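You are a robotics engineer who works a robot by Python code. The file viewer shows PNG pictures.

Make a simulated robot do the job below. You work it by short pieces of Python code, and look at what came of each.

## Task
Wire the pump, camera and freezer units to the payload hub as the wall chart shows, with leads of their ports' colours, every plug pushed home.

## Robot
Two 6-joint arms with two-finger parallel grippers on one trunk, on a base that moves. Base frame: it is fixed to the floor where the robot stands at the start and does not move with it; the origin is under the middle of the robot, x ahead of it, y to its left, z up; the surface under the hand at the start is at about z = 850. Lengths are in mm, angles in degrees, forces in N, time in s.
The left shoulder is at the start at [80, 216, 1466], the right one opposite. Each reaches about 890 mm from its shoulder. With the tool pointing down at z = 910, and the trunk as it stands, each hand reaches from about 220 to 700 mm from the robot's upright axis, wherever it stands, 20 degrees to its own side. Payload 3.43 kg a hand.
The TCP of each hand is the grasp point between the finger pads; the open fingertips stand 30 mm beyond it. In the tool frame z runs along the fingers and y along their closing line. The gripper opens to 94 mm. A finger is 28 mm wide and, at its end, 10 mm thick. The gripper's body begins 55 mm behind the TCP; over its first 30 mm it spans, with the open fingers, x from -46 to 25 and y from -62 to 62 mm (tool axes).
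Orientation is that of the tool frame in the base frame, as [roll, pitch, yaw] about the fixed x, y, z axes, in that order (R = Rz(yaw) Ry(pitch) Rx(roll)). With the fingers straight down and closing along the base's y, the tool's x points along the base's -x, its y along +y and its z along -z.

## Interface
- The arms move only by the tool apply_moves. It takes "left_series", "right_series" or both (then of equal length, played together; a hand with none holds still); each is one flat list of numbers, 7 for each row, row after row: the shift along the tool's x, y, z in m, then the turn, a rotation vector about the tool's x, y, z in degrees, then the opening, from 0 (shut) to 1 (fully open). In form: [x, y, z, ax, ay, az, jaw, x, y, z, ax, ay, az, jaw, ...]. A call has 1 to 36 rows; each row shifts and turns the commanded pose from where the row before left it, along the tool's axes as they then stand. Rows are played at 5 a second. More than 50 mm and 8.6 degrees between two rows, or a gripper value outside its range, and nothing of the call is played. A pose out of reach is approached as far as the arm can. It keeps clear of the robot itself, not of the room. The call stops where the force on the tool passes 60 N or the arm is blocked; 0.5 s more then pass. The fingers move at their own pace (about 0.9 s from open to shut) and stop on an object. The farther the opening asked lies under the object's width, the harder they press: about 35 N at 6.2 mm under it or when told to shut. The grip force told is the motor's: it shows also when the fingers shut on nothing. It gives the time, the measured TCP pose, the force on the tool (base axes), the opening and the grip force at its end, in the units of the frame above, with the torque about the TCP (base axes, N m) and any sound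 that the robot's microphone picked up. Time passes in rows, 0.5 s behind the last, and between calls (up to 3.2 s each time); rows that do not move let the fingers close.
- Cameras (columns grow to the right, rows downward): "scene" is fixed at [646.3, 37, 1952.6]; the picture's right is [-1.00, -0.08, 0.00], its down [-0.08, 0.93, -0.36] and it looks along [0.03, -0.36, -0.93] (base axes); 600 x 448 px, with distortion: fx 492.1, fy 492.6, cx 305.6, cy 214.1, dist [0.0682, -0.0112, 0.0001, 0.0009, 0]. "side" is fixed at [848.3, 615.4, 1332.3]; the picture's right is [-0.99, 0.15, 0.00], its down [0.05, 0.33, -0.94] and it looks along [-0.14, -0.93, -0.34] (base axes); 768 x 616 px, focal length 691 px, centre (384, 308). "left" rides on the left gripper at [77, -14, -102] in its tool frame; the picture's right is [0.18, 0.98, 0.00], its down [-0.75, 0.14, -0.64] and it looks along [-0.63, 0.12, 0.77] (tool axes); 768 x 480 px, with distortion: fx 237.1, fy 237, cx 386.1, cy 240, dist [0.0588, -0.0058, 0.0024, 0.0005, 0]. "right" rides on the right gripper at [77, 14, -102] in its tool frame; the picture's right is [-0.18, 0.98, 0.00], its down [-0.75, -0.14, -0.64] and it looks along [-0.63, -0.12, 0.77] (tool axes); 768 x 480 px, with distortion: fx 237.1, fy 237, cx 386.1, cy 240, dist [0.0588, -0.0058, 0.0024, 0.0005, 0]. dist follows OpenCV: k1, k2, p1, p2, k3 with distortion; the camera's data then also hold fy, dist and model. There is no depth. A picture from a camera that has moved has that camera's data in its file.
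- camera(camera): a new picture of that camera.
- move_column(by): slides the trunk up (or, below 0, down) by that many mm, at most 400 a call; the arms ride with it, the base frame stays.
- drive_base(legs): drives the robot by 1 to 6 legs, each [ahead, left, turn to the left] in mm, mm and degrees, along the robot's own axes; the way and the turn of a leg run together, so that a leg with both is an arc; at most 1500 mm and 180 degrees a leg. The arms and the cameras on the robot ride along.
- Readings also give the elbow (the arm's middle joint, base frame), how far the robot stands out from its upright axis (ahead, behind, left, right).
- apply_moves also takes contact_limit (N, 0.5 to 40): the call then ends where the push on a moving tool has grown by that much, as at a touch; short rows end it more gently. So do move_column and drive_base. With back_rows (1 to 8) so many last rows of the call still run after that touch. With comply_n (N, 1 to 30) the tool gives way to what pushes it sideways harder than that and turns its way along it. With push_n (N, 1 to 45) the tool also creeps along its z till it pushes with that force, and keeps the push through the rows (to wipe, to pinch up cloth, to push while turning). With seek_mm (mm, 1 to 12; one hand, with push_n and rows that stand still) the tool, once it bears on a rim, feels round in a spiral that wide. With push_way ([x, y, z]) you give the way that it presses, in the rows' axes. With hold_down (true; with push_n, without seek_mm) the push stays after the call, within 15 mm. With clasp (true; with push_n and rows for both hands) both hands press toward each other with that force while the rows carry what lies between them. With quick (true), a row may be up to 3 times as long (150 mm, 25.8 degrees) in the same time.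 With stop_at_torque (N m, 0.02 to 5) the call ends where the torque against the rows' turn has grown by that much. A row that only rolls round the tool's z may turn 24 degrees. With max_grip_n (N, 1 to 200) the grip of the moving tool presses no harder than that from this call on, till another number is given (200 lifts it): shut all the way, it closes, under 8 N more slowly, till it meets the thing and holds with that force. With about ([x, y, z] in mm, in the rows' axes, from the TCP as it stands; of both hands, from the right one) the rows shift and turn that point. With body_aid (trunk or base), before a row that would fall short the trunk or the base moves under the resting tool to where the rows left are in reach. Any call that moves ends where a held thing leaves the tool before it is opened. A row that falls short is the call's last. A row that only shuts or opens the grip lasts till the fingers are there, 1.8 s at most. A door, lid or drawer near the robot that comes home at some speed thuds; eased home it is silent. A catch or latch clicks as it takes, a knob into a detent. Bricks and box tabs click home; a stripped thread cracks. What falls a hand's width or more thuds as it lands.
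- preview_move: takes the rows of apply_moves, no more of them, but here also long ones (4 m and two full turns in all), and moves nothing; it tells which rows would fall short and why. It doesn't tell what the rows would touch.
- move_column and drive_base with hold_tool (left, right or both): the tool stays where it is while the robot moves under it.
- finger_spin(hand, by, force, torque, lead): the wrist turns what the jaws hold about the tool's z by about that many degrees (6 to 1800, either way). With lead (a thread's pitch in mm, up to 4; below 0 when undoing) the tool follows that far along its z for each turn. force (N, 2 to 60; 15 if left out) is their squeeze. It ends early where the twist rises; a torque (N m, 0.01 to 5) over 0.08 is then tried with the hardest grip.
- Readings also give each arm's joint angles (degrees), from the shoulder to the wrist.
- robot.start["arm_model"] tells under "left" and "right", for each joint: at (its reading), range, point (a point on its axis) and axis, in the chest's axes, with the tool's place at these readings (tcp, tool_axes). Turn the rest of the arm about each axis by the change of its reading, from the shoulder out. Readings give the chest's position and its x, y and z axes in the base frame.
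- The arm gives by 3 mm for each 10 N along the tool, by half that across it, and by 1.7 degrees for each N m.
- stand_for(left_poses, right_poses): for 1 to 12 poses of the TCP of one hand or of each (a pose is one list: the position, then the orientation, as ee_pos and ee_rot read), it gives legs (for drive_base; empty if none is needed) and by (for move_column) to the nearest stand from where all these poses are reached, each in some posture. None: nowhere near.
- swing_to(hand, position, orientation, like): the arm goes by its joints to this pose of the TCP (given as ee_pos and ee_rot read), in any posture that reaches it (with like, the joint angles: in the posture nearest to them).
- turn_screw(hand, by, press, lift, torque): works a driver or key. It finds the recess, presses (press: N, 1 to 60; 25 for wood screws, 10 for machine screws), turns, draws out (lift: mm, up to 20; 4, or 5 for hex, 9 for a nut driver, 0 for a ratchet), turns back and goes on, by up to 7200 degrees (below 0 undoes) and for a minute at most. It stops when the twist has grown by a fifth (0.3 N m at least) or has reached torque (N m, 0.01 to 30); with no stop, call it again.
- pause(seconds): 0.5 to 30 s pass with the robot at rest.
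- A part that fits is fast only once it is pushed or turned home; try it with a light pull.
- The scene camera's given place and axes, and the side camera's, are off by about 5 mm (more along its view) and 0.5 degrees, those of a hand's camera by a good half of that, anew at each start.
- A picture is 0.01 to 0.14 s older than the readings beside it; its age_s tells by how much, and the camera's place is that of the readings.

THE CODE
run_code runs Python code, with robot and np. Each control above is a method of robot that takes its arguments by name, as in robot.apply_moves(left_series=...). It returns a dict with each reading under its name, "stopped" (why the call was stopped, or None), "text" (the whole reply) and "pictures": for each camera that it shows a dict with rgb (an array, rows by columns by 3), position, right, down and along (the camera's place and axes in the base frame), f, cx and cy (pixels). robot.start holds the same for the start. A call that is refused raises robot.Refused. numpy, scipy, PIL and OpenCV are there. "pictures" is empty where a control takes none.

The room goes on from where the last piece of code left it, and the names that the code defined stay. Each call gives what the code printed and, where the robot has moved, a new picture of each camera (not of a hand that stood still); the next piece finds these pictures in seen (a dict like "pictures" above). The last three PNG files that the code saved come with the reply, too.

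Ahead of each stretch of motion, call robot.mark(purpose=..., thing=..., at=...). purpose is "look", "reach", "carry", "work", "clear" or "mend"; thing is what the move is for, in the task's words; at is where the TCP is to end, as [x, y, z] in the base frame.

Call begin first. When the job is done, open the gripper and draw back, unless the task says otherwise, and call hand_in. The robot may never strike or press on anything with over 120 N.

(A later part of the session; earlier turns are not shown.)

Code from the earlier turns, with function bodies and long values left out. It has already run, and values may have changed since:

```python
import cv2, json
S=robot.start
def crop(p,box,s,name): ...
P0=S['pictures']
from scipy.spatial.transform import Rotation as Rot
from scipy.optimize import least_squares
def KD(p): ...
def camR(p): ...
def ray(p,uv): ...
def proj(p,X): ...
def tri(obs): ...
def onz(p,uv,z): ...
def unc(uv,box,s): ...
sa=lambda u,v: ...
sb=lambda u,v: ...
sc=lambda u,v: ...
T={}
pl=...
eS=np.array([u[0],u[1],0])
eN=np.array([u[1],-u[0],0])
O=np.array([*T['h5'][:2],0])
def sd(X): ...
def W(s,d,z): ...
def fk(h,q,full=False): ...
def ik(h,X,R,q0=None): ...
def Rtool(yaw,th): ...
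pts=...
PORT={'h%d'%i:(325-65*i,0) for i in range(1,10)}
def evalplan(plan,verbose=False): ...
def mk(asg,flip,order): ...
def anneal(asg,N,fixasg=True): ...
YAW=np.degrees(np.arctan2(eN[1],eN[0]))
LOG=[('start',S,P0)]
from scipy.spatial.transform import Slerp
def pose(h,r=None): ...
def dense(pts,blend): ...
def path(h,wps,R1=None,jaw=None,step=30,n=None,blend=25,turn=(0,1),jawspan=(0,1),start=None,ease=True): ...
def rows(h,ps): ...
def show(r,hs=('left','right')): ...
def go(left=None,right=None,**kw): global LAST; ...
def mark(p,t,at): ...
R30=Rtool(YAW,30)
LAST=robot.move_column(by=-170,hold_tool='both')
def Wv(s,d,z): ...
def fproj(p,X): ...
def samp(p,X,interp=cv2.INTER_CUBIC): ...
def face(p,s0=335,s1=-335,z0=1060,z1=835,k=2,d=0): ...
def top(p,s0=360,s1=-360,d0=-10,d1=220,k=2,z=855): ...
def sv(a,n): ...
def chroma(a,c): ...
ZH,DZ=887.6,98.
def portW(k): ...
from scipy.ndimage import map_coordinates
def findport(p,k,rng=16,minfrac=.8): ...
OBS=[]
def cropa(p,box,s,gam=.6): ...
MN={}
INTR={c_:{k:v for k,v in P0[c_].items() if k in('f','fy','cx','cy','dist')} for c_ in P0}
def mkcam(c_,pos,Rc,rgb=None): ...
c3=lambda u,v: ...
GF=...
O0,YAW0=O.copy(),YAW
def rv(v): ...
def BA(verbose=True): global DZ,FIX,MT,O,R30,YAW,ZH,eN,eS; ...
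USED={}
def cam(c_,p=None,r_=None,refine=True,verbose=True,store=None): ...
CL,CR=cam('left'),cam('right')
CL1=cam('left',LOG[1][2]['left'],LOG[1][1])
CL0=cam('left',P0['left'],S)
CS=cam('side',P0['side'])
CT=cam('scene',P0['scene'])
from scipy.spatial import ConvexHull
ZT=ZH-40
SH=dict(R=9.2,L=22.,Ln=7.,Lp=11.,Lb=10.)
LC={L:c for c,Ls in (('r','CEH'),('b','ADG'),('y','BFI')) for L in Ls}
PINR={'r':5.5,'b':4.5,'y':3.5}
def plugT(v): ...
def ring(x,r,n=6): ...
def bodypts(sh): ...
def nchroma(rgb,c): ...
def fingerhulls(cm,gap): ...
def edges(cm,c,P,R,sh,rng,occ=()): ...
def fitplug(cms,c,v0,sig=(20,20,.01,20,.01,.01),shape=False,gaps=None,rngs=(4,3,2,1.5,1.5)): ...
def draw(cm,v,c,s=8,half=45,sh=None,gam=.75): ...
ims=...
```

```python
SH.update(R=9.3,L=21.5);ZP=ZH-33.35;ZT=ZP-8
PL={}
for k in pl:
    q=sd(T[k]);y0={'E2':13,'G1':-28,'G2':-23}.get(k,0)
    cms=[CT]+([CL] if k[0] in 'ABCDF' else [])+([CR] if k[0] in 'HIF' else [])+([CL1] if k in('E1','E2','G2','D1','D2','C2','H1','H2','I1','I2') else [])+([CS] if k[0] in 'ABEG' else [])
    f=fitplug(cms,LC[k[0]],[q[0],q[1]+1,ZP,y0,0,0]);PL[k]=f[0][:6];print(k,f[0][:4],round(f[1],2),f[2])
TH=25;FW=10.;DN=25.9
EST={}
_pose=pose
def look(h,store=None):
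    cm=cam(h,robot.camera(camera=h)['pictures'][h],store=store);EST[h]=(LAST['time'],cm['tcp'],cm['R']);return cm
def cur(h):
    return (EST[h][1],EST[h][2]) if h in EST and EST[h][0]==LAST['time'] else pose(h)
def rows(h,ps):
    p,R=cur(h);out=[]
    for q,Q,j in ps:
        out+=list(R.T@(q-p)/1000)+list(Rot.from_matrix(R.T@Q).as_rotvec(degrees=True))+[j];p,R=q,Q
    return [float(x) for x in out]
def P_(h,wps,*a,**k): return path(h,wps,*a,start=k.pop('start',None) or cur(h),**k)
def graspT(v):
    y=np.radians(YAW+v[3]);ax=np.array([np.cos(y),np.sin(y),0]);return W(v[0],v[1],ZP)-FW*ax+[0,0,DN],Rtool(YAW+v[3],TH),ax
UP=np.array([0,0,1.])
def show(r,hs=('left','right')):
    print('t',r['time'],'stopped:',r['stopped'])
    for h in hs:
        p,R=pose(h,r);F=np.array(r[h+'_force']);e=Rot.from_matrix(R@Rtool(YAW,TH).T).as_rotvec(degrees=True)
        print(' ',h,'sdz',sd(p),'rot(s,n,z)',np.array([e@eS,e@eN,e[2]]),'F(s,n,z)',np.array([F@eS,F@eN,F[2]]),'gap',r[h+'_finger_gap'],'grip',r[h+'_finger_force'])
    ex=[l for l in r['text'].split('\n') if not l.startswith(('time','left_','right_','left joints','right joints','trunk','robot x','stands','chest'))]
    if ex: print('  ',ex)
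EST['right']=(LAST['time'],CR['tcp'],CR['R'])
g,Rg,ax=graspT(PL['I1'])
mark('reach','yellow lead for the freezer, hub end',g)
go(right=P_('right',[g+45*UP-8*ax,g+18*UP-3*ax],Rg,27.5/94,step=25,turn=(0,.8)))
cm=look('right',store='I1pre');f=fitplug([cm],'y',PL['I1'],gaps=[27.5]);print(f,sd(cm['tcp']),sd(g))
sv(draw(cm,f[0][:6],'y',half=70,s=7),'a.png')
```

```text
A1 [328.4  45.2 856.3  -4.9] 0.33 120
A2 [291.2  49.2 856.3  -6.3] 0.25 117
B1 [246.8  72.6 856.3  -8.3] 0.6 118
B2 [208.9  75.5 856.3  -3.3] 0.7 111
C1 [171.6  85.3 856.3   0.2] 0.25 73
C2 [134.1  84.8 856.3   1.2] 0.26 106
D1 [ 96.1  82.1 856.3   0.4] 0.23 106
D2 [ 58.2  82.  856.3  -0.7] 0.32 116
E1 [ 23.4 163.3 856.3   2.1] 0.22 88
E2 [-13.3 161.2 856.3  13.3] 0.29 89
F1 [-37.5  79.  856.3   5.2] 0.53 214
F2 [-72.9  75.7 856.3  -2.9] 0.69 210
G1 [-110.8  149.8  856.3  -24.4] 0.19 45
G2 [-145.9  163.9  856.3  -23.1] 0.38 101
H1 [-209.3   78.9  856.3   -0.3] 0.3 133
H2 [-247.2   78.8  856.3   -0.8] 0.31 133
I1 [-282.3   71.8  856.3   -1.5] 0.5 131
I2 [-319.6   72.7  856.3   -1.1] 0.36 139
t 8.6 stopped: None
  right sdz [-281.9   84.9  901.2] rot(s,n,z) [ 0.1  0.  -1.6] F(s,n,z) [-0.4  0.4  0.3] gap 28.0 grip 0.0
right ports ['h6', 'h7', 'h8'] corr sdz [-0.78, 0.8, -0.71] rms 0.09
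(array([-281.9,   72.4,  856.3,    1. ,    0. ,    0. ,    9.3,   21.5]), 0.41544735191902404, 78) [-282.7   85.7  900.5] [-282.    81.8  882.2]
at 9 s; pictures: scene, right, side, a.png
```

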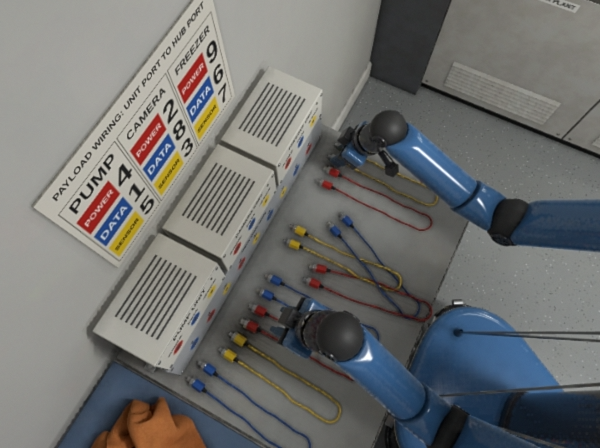

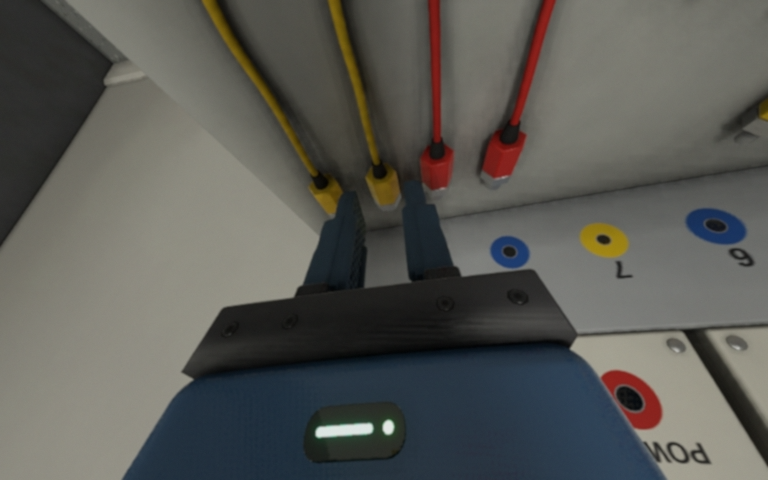

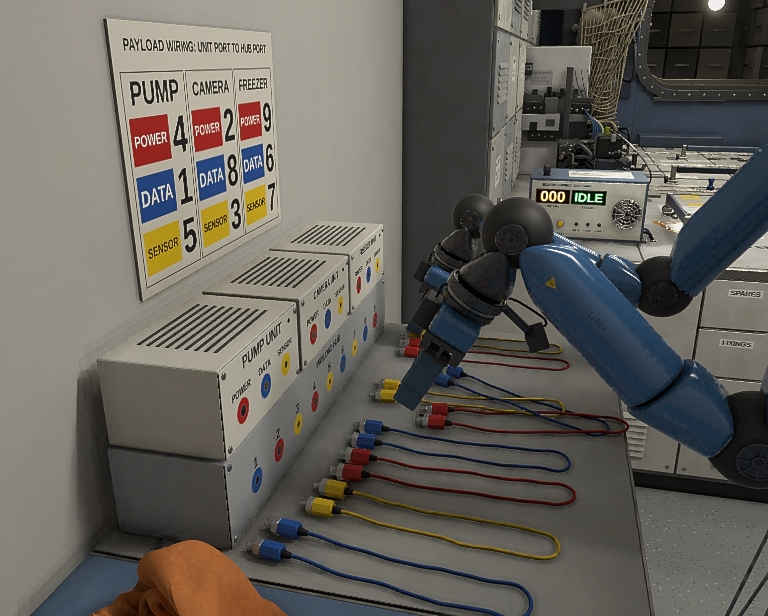

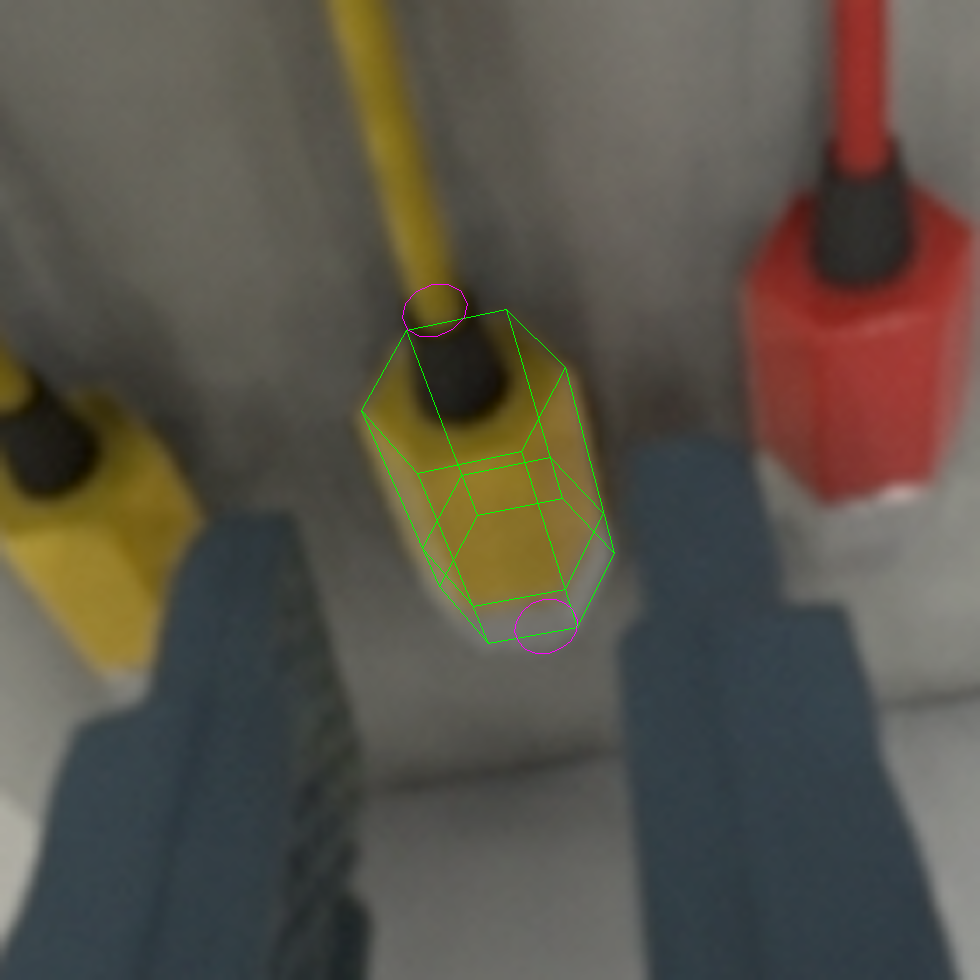

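```python
sv(cropa(cm,(580,350,690,450),9,.6),'b.png')
PL['I1']=np.array([-282.1,72.2,ZP,-.5,0,0]);g,Rg,ax=graspT(PL['I1'])
go(right=P_('right',[g],Rg,n=3),contact_limit=6)
cm=look('right');print(sd(cm['tcp']),sd(g))
def hold(h,jaw,n=1):
    p,R=cur(h);return [(p,R,jaw)]*n
if not LAST['stopped']:
    go(right=hold('right',0.))
    cm=look('right');f=fitplug([cm],'y',PL['I1'],sig=(3,3,1,5,3,30),gaps=[LAST['right_finger_gap']]);print(f,sd(cm['tcp']))
    sv(np.hstack([draw(cm,f[0][:6],'y',half=45,s=8),draw(cm,f[0][:6]+[0,0,0,0,0,0],'y',half=45,s=8,sh=dict(R=0,L=0,Ln=0,Lp=0,Lb=0))]),'a.png')
```

```text
t 9.7 stopped: None
  right sdz [-281.8   80.1  883.1] rot(s,n,z) [-0.  -0.  -0.6] F(s,n,z) [-0.6  1.   1. ] gap 28.0 grip 0.1
right ports ['h6', 'h7'] corr sdz [0.37, 1.22, -0.28] rms 0.05
[-281.4   81.3  882.8] [-282.    82.2  882.2]
t 10.4 stopped: None
  right sdz [-281.8   80.1  883.1] rot(s,n,z) [-0.  -0.  -0.6] F(s,n,z) [0.4 0.3 1. ] gap 18.1 grip 35.2
right ports ['h6', 'h7'] corr sdz [0.34, 1.32, -0.12] rms 0.05
(array([-281.5,   72. ,  856.2,   -0. ,    1.1,   -0.4,    9.3,   21.5]), 0.5053141742537377, 30) [-281.4   81.4  883. ]
at 10 s; pictures: scene, right, side, b.png, a.png
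```

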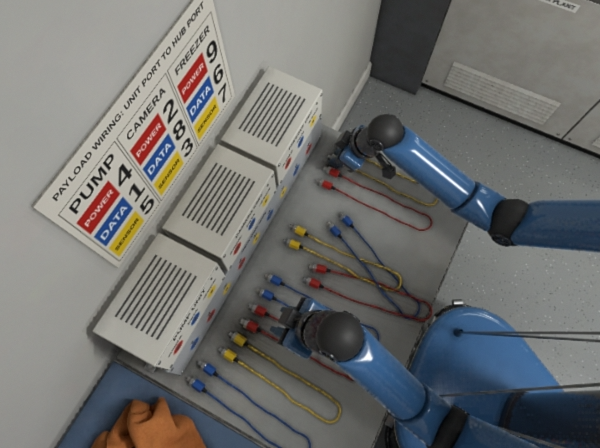

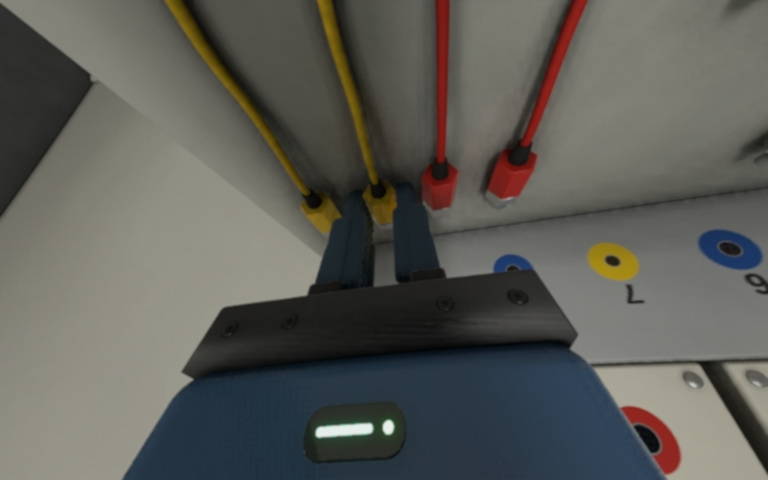

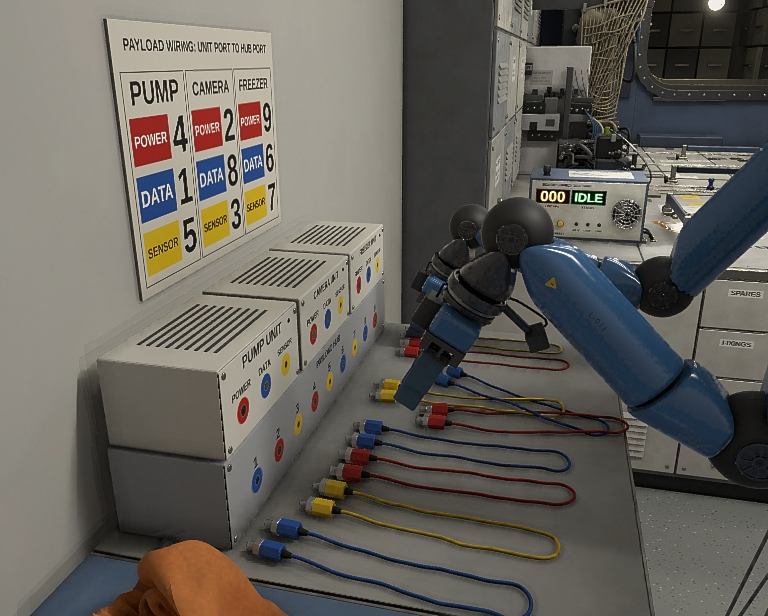

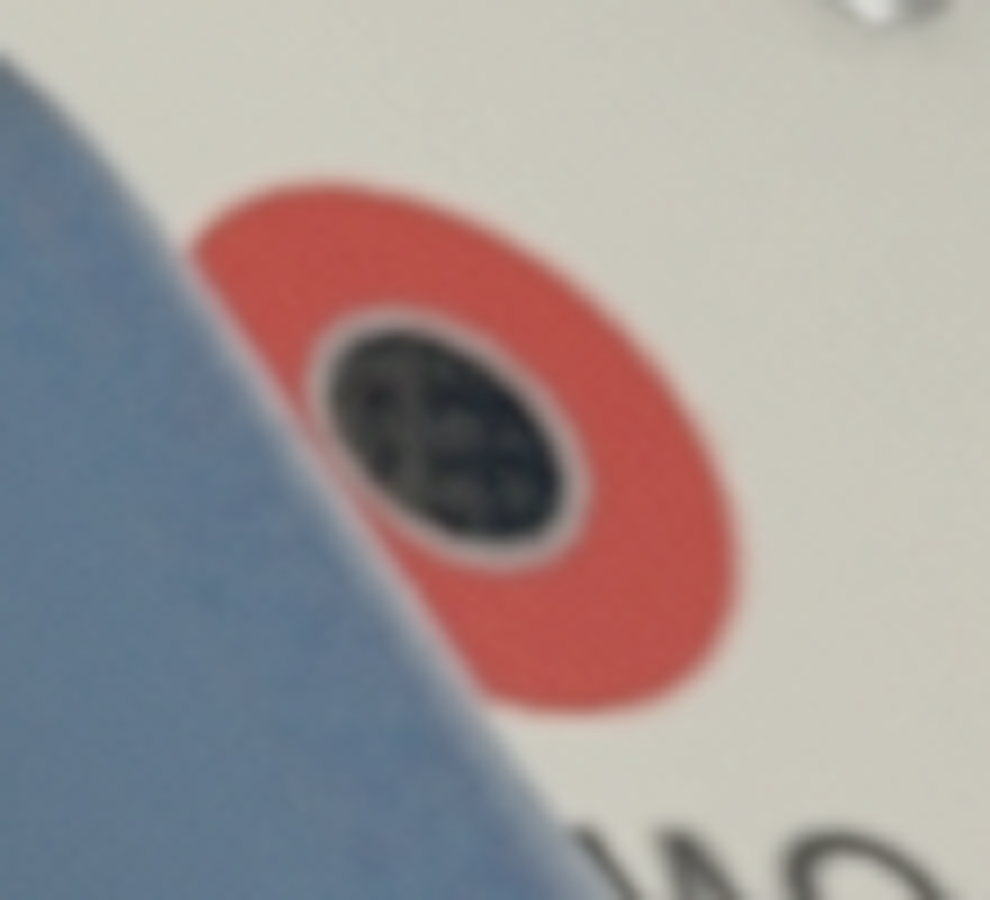

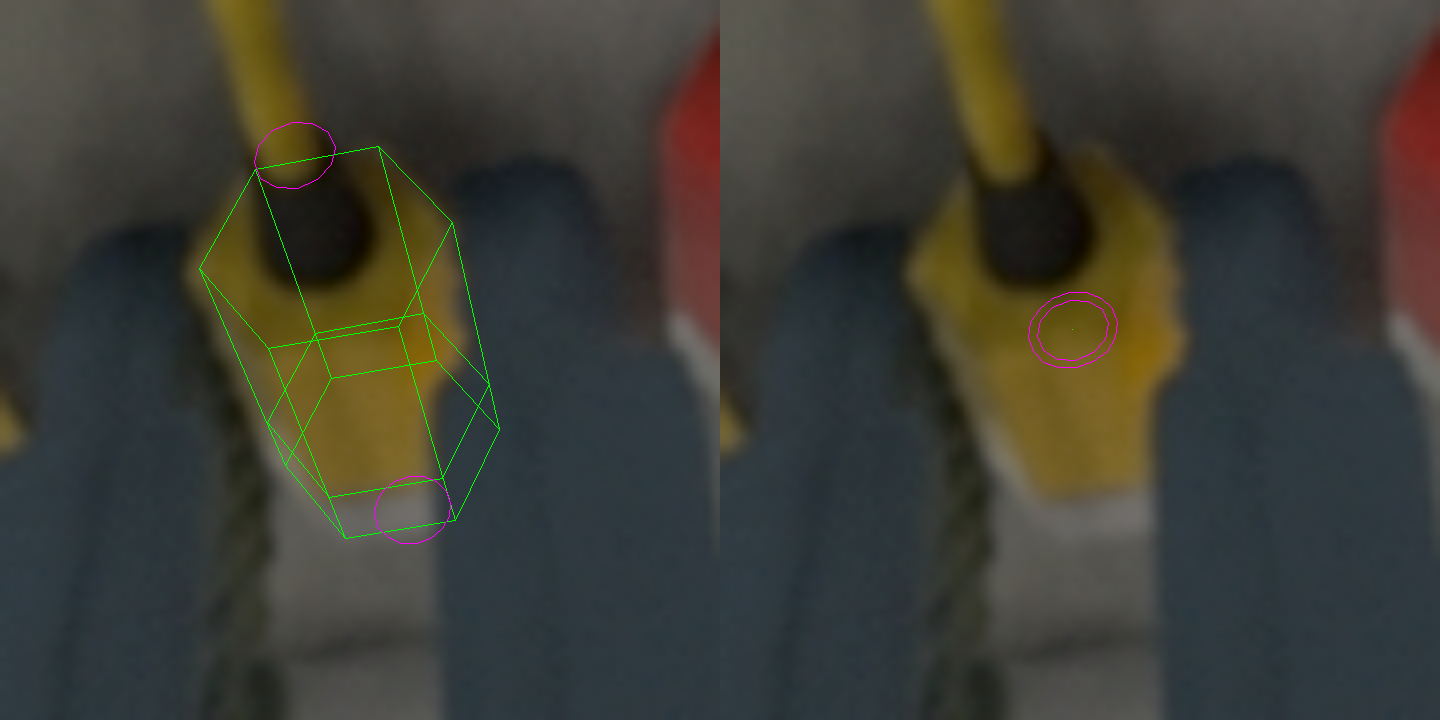

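```python
R25=Rtool(YAW,TH)
HELD={}
def sethold(h,cm,v):
    P,Rp=plugT(v);HELD[h]=cm['R'].T@(P-cm['tcp']);print('in hand (s,n,z)',np.array([eS,eN,UP])@(R25@HELD[h]))
def tcp_for(h,port,dc): return portW(port)-dc*eN-R25@HELD[h]
def heldfit(h,cm,c,sig=(1,1,1,1.5,3,20)):
    q=sd(cm['tcp']+cm['R']@HELD[h]);e=Rot.from_matrix(cm['R']@R25.T).as_rotvec(degrees=True)
    v0=[*q,e[2],-e@eS,0];f=fitplug([cm],c,v0,sig=sig,gaps=[LAST[h+'_finger_gap']],rngs=(3,2,1.5,1.5));print('expected',np.round(v0,1),'fit',f[0][:6],round(f[1],2),f[2]);return np.array(v0),f[0][:6]
sethold('right',cm,[-281.45,72.0,ZP,0,0,0])
tg=tcp_for('right','h7',36);p,_=cur('right');q=sd(p)
mark('carry','yellow lead to hub port 7',tcp_for('right','h7',17.75))
go(right=P_('right',[p+42*UP,W(-140,72,sd(tg)[2]+5),tg],R25,step=26))
cm=look('right',store='h7pre');v0,v=heldfit('right',cm,'y')
sv(np.hstack([draw(cm,v0,'y',half=45,s=8),draw(cm,v,'y',half=45,s=8)]),'a.png')
```

```text
in hand (s,n,z) [  0.1   9.4 -26.7]
t 13.0 stopped: None
  right sdz [-130.8   46.4  916. ] rot(s,n,z) [-0.1 -0.  -0.2] F(s,n,z) [-0.  -0.6 -0.3] gap 18.0 grip 34.8
right ports ['h4', 'h5', 'h6', 'h8', 'h9', 'cD'] corr sdz [-0.01, 0.53, 0.1] rms 0.08
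expected [-130.8   37.5  889.4   -0.1    0.1    0. ] fit [-131.    37.9  889.5    1.8    1.9   -0.6] 0.21 27
at 13 s; pictures: scene, right, side, a.png
```

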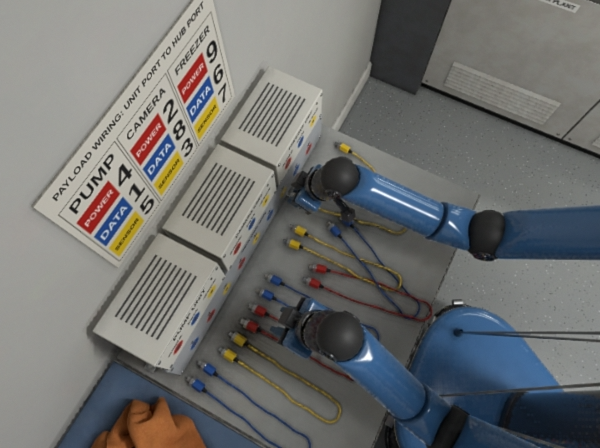

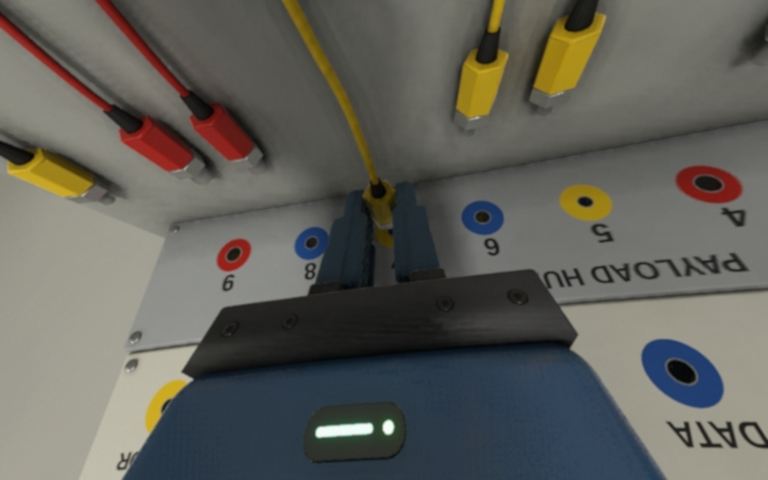

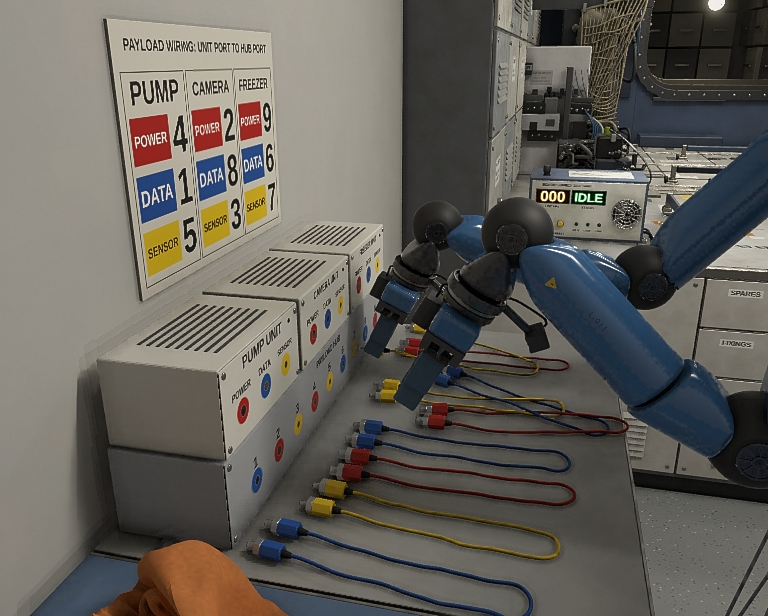

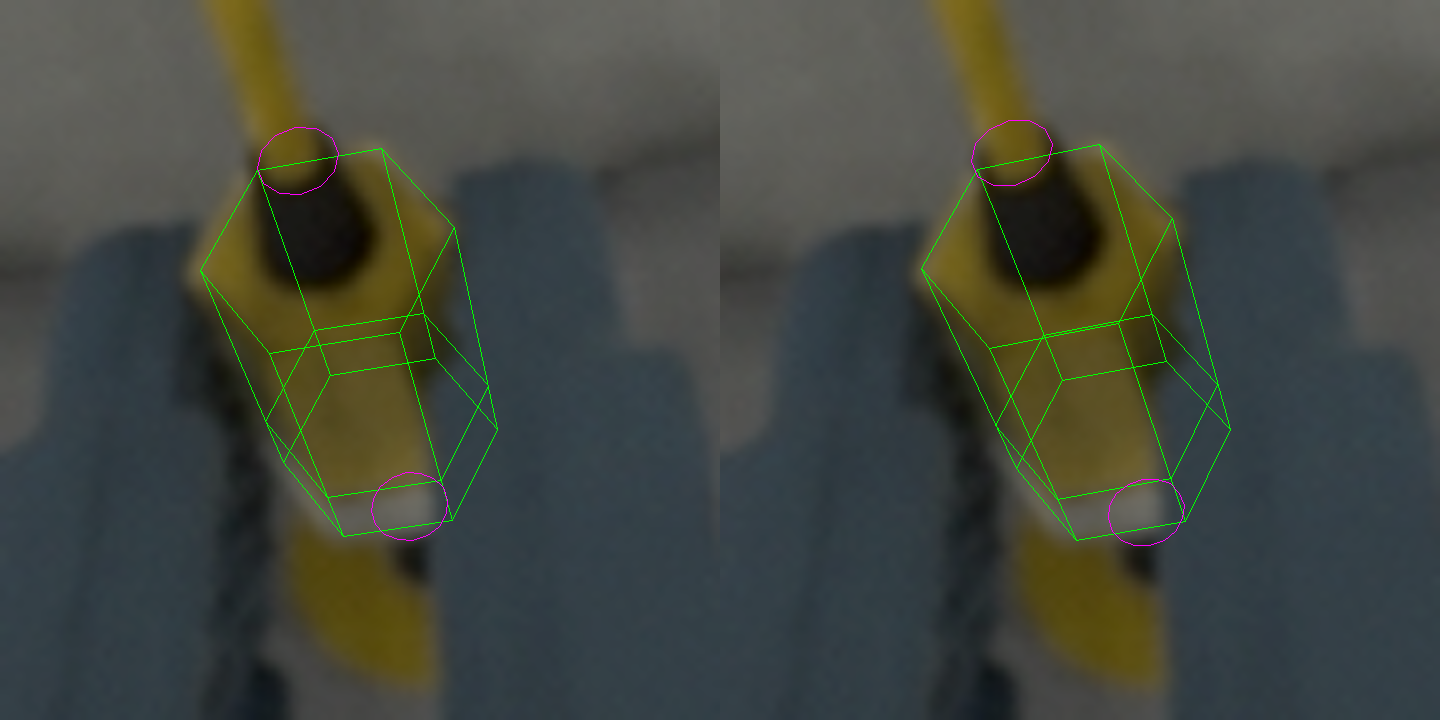

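```python
def state(h,port):
    cm=look(h);q=sd(cm['tcp']+cm['R']@HELD[h])-sd(portW(port));print('plug centre rel. port (s,d,z)',q);return cm,q
def line(h,port,dcs,jaw=0.,off=(0,0)): return [(tcp_for(h,port,dc)+off[0]*eS+off[1]*UP,R25,jaw) for dc in dcs]
USED['h7']='I1'
mark('work','yellow plug into hub port 7',tcp_for('right','h7',17.75))
go(right=line('right','h7',[32,29.5,27,24.5,22,20,18]),contact_limit=8)
cm,q=state('right','h7')
sv(draw(cm,[*sd(cm['tcp']+cm['R']@HELD['right']),0,0,0],'y'),'a.png')
```

```text
t 14.3 stopped: stopped in row 4 (right hand): the force on the tool changed by as much as was asked; the commanded pose now lies on the row's line, as far along as the tool got
  right sdz [-129.9   38.   916.6] rot(s,n,z) [-0.2 -0.1  0.4] F(s,n,z) [-0.2  0.1 -0.1] gap 18.1 grip 34.6
   ["stopped in row 4 (right hand): the force on the tool changed by as much as was asked; the commanded pose now lies on the row's line, as far along as the tool got"]
right ports ['h4', 'h5', 'h6', 'h8', 'h9', 'cD'] corr sdz [0.16, -0.23, -0.2] rms 0.05
plug centre rel. port (s,d,z) [ 0.4 28.3  0.1]
at 14 s; pictures: scene, right, side, a.png
```

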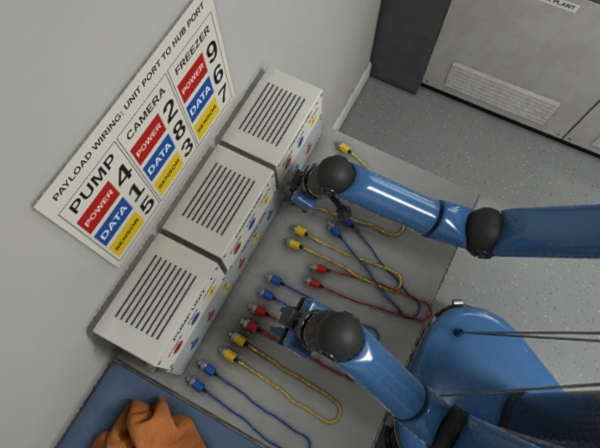

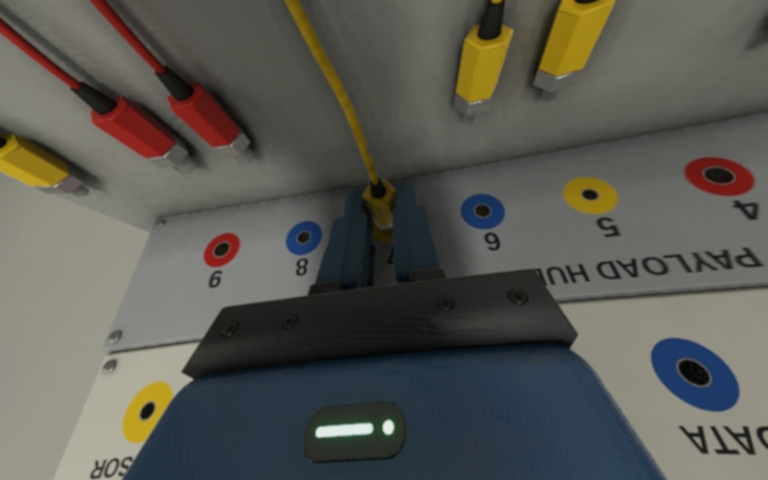

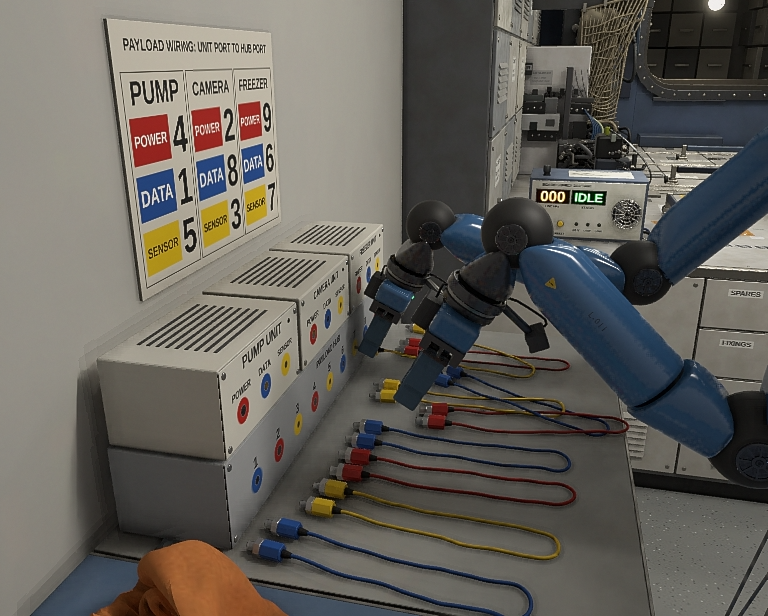

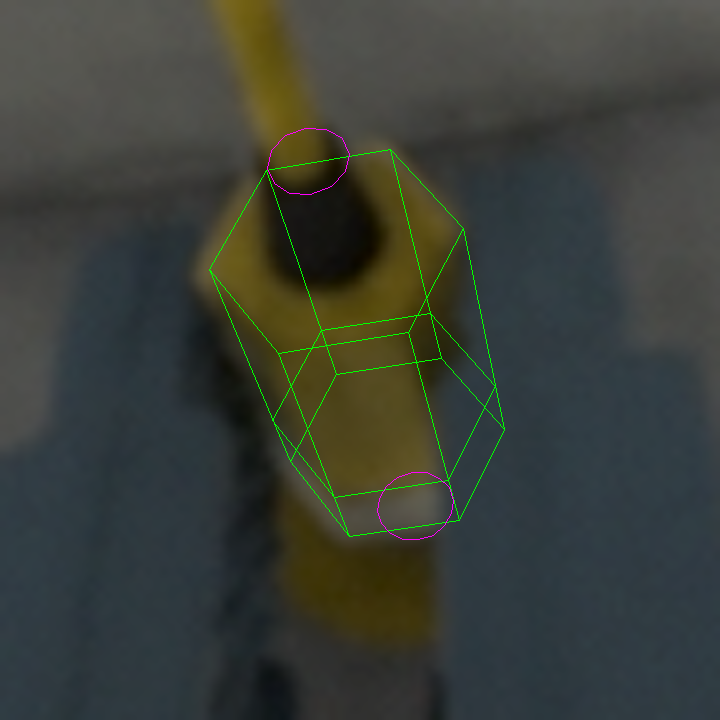

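```python
def seek(h,push=15,mm=3,n=2):
    global LAST
    p,R=cur(h);way=[float(x) for x in R.T@eN]
    LAST=robot.apply_moves(**{h+'_series':[0,0,0,0,0,0,0.]*n},push_n=push,push_way=way,seek_mm=mm);show(LAST,[h]);return LAST
seek('right',15,3)
cm,q=state('right','h7')
sv(draw(cm,[*sd(cm['tcp']+cm['R']@HELD['right']),0,0,0],'y'),'a.png')
```

```text
t 18.3 stopped: stopped in row 2 (right hand): it sank and bears again, or is held from two sides; the commanded pose is now the measured one
  right sdz [-129.9   26.2  919.7] rot(s,n,z) [ 3.9 -0.1  0.4] F(s,n,z) [-0.3 -4.   1.9] gap 18.0 grip 35.0
   ['the right tool went since the first touch: [8.0, -3.3, 2.0]', 'heard: snap', 'stopped in row 2 (right hand): it sank and bears again, or is held from two sides; the commanded pose is now the measured one']
right ports ['h5', 'h6', 'h8', 'h9', 'fS'] corr sdz [0.31, 0.35, -0.94] rms 0.03
plug centre rel. port (s,d,z) [ 0.5 19.   1.8]
at 18 s; pictures: scene, right, side, a.png
```

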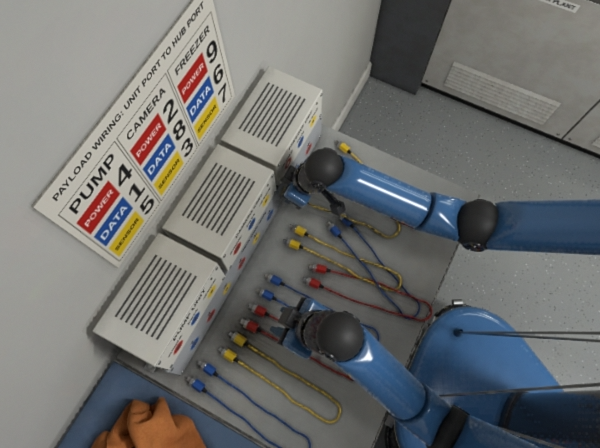

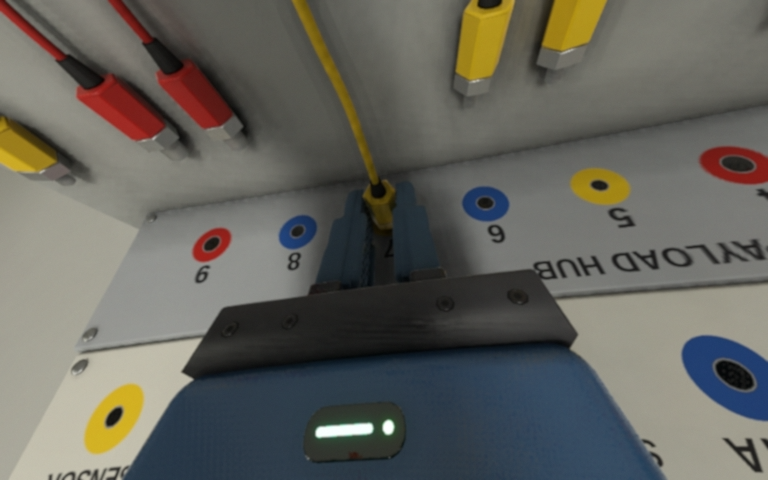

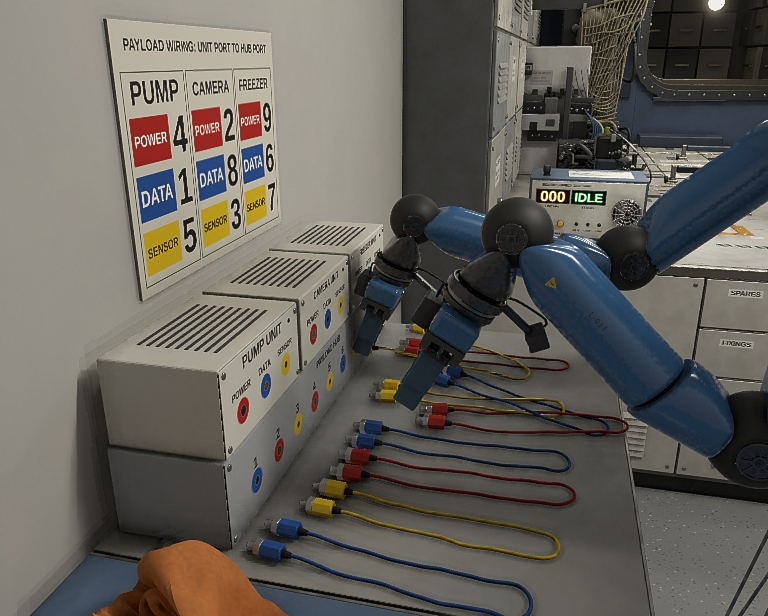

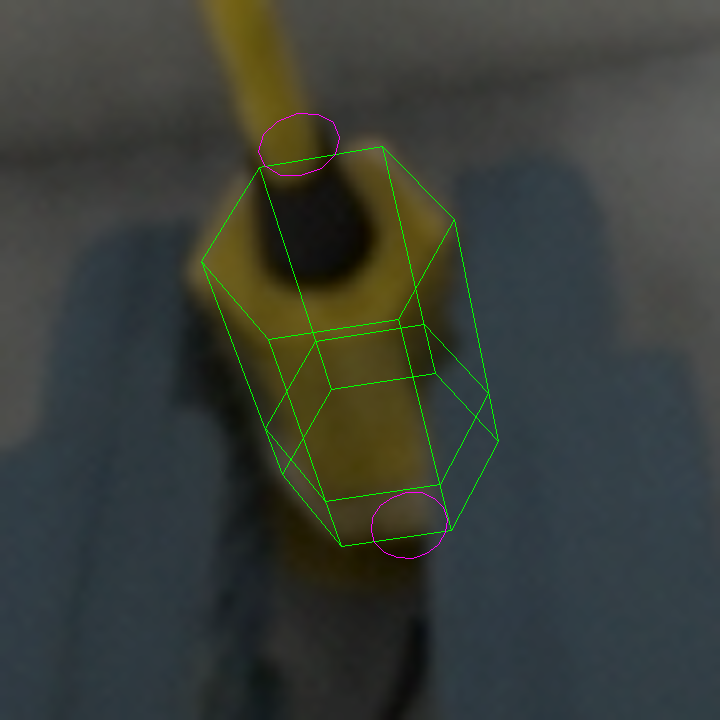

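```python
p,R=cur('right');Rm=Slerp([0,1],Rot.from_matrix([R,R25]))(.5).as_matrix()
c_now=p+R@HELD['right'];c_to=portW('h7')-18.7*eN+.4*eS+.3*UP
ps=[((c_now+c_to)/2-Rm@HELD['right'],Rm,0.),(c_to-R25@HELD['right'],R25,0.)]+line('right','h7',[17.7,16.7,15.7,14.7,13.7],off=(.4,.3))
go(right=ps,contact_limit=16)
cm,q=state('right','h7')
sv(draw(cm,[*sd(cm['tcp']+cm['R']@HELD['right']),0,0,0],'y'),'a.png')
sv(cropa(robot.camera(camera='side')['pictures']['side'],(330,290,410,370),10,.7),'b.png')
```

```text
t 20.1 stopped: None
  right sdz [-128.7   27.3  916.8] rot(s,n,z) [ 0.6  0.  -0.1] F(s,n,z) [  0.6 -12.6   3.2] gap 18.0 grip 35.3
right ports ['h5', 'h6', 'h8', 'h9', 'fS'] corr sdz [-0.74, 0.49, 0.02] rms 0.03
plug centre rel. port (s,d,z) [ 0.7 18.7  0.4]
at 20 s; pictures: scene, right, side, a.png, b.png
```

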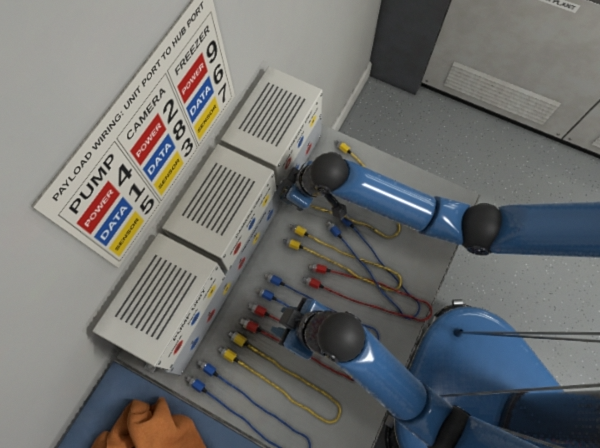

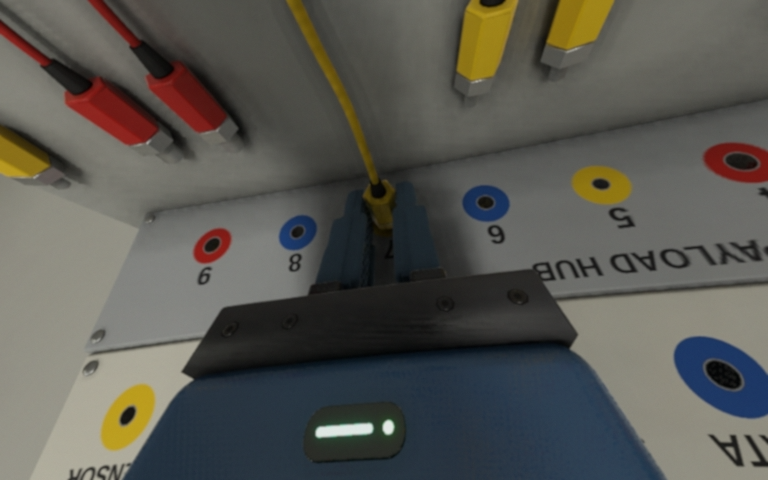

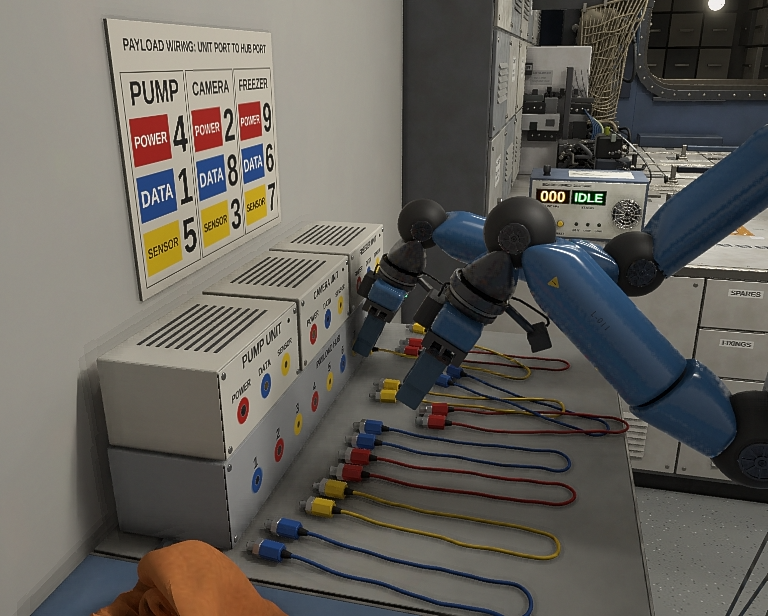

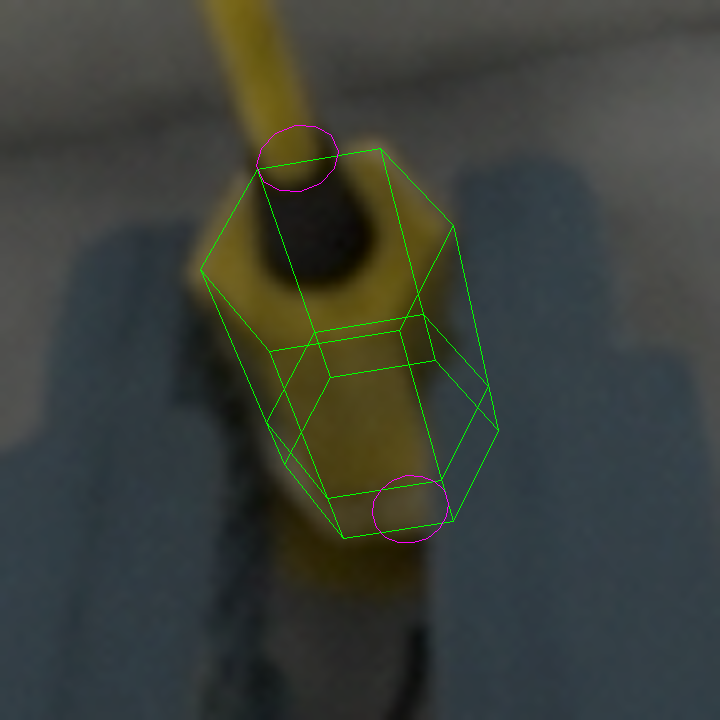

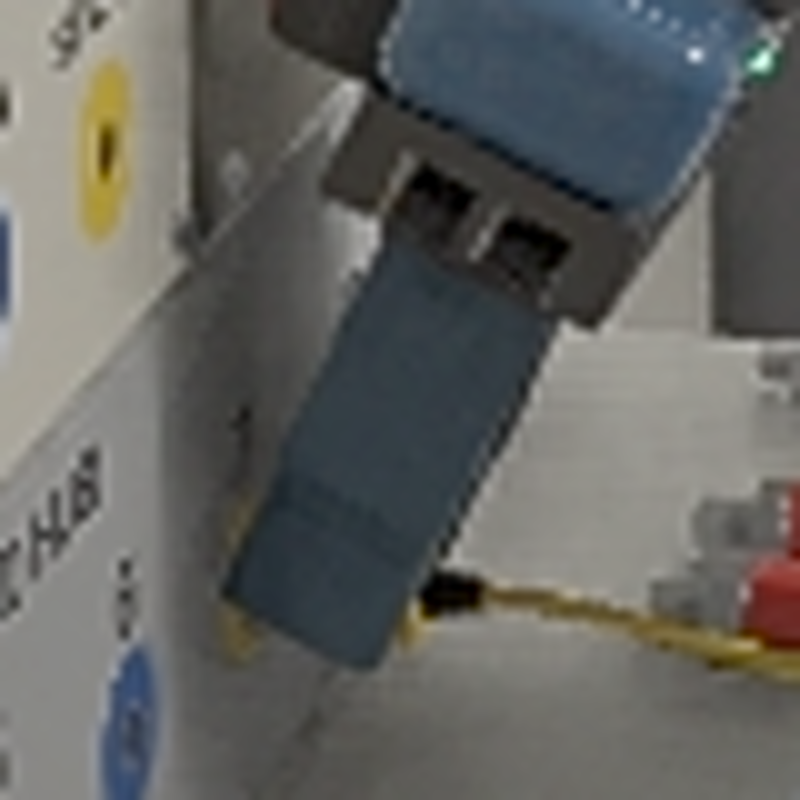

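```python
def rel(h,vs,jaw=0.):
    p,R=cur(h);return [(p+np.array(v),R,jaw) for v in vs]
go(right=rel('right',[-3.5*eN,-6.3*eN,-6.3*eN,-6.3*eN]))
cm,q=state('right','h7')
```

```text
t 20.9 stopped: None
  right sdz [-128.7   27.6  916.4] rot(s,n,z) [-0.2  0.1 -0. ] F(s,n,z) [-0.4 -1.   3.6] gap 18.0 grip 34.9
right ports ['h5', 'h6', 'h8', 'h9', 'cD', 'fS'] corr sdz [-0.85, 0.52, 0.03] rms 0.05
plug centre rel. port (s,d,z) [ 0.6 18.7  0.1]
at 21 s; pictures: scene, side
```

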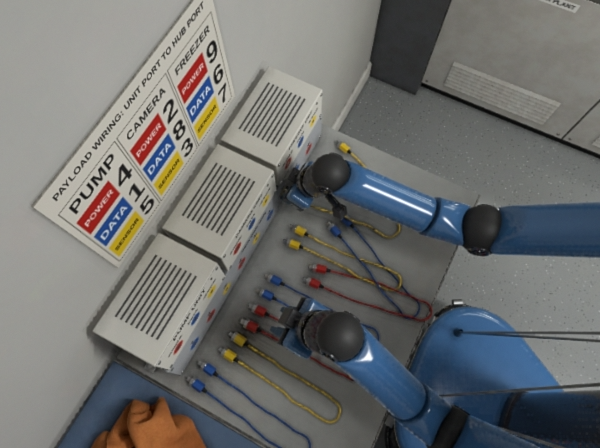

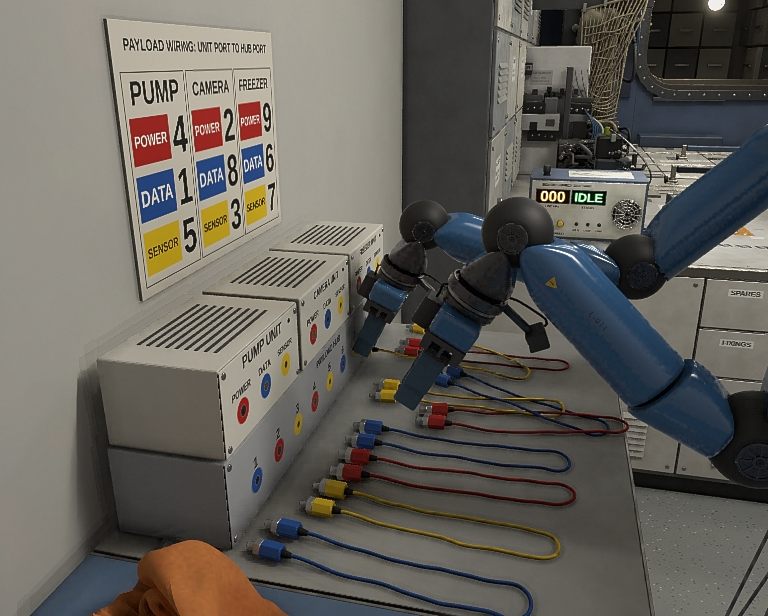

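```python
v_=-2.6*eN+.8*UP
go(right=rel('right',[v_,v_,v_]))
cm,q=state('right','h7')
```

```text
t 21.6 stopped: None
  right sdz [-128.7   27.7  916.3] rot(s,n,z) [-0.3  0.1 -0.1] F(s,n,z) [-0.8  4.3  3.5] gap 18.0 grip 35.1
right ports ['h5', 'h6', 'h8', 'h9', 'cD', 'fS'] corr sdz [-0.75, 0.56, 0.04] rms 0.06
plug centre rel. port (s,d,z) [ 0.6 18.8  0.1]
at 22 s; pictures: scene, side
```

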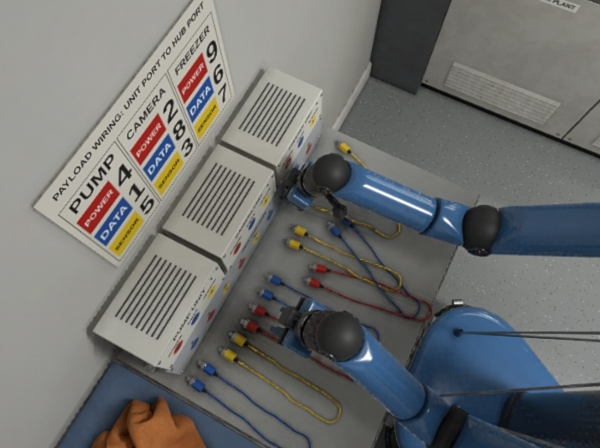

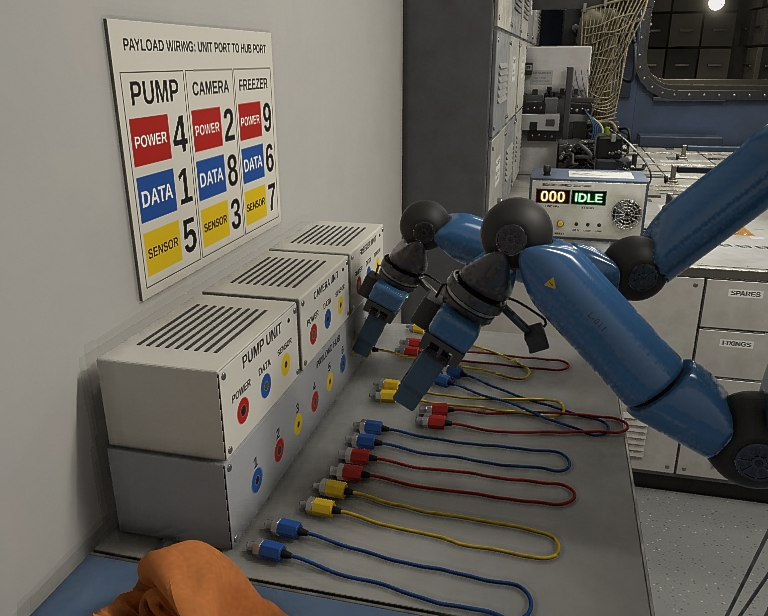

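```python
GAP=27.5/94
def leave(h,wps,R1=None,jaw=GAP,step=30,up=32,back=12,what='plug',nxt=None):
    p,R=cur(h)
    mark('clear',what,p+up*UP-back*eN)
    go(**{h:[(p+1.5*eN,R,GAP)]})
    p,R=cur(h)
    if nxt: mark('reach',nxt,wps[-1])
    go(**{h:P_(h,[p+up*UP-back*eN]+list(wps),R1,jaw,step=step,turn=(.3,1),jawspan=(.3,1))})
g,Rg,ax=graspT(PL['H2'])
leave('right',[W(-215,88,950),g+36*UP-6*ax],Rg,what='yellow plug in hub port 7',nxt='red lead for the freezer, hub end')
cm=look('right',store='H2pre');f=fitplug([cm],'r',PL['H2'],gaps=[27.5]);print(f)
def over(): 
    c=cam('scene',robot.camera(camera='scene')['pictures']['scene']);return top(c,s0=380,s1=-380,d0=-10,d1=430,k=1.8,z=852)
sv(over(),'b.png')
sv(draw(cm,f[0][:6],'r',half=70,s=6),'a.png')
sv(cropa(robot.camera(camera='side')['pictures']['side'],(320,290,600,440),5,.8),'c.png')
```

```text
t 22.6 stopped: None
  right sdz [-129.8   29.6  916. ] rot(s,n,z) [ 0.1 -0.2 -0.1] F(s,n,z) [ 0.8  0.4 -1.1] gap 27.0 grip 0.0
t 24.7 stopped: None
  right sdz [-246.4   93.7  916.9] rot(s,n,z) [ 0.2  0.3 -0.7] F(s,n,z) [0.2 0.2 0.1] gap 27.0 grip 0.0
right ports ['h5', 'h6', 'h9', 'cS'] corr sdz [-0.22, 0.62, 0.0] rms 0.10
(array([-246.6,   79.2,  856.3,    0.1,   -0. ,   -0. ,    9.3,   21.5]), 0.2653463684553452, 76)
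at 25 s; pictures: scene, right, side, b.png, a.png, c.png
```

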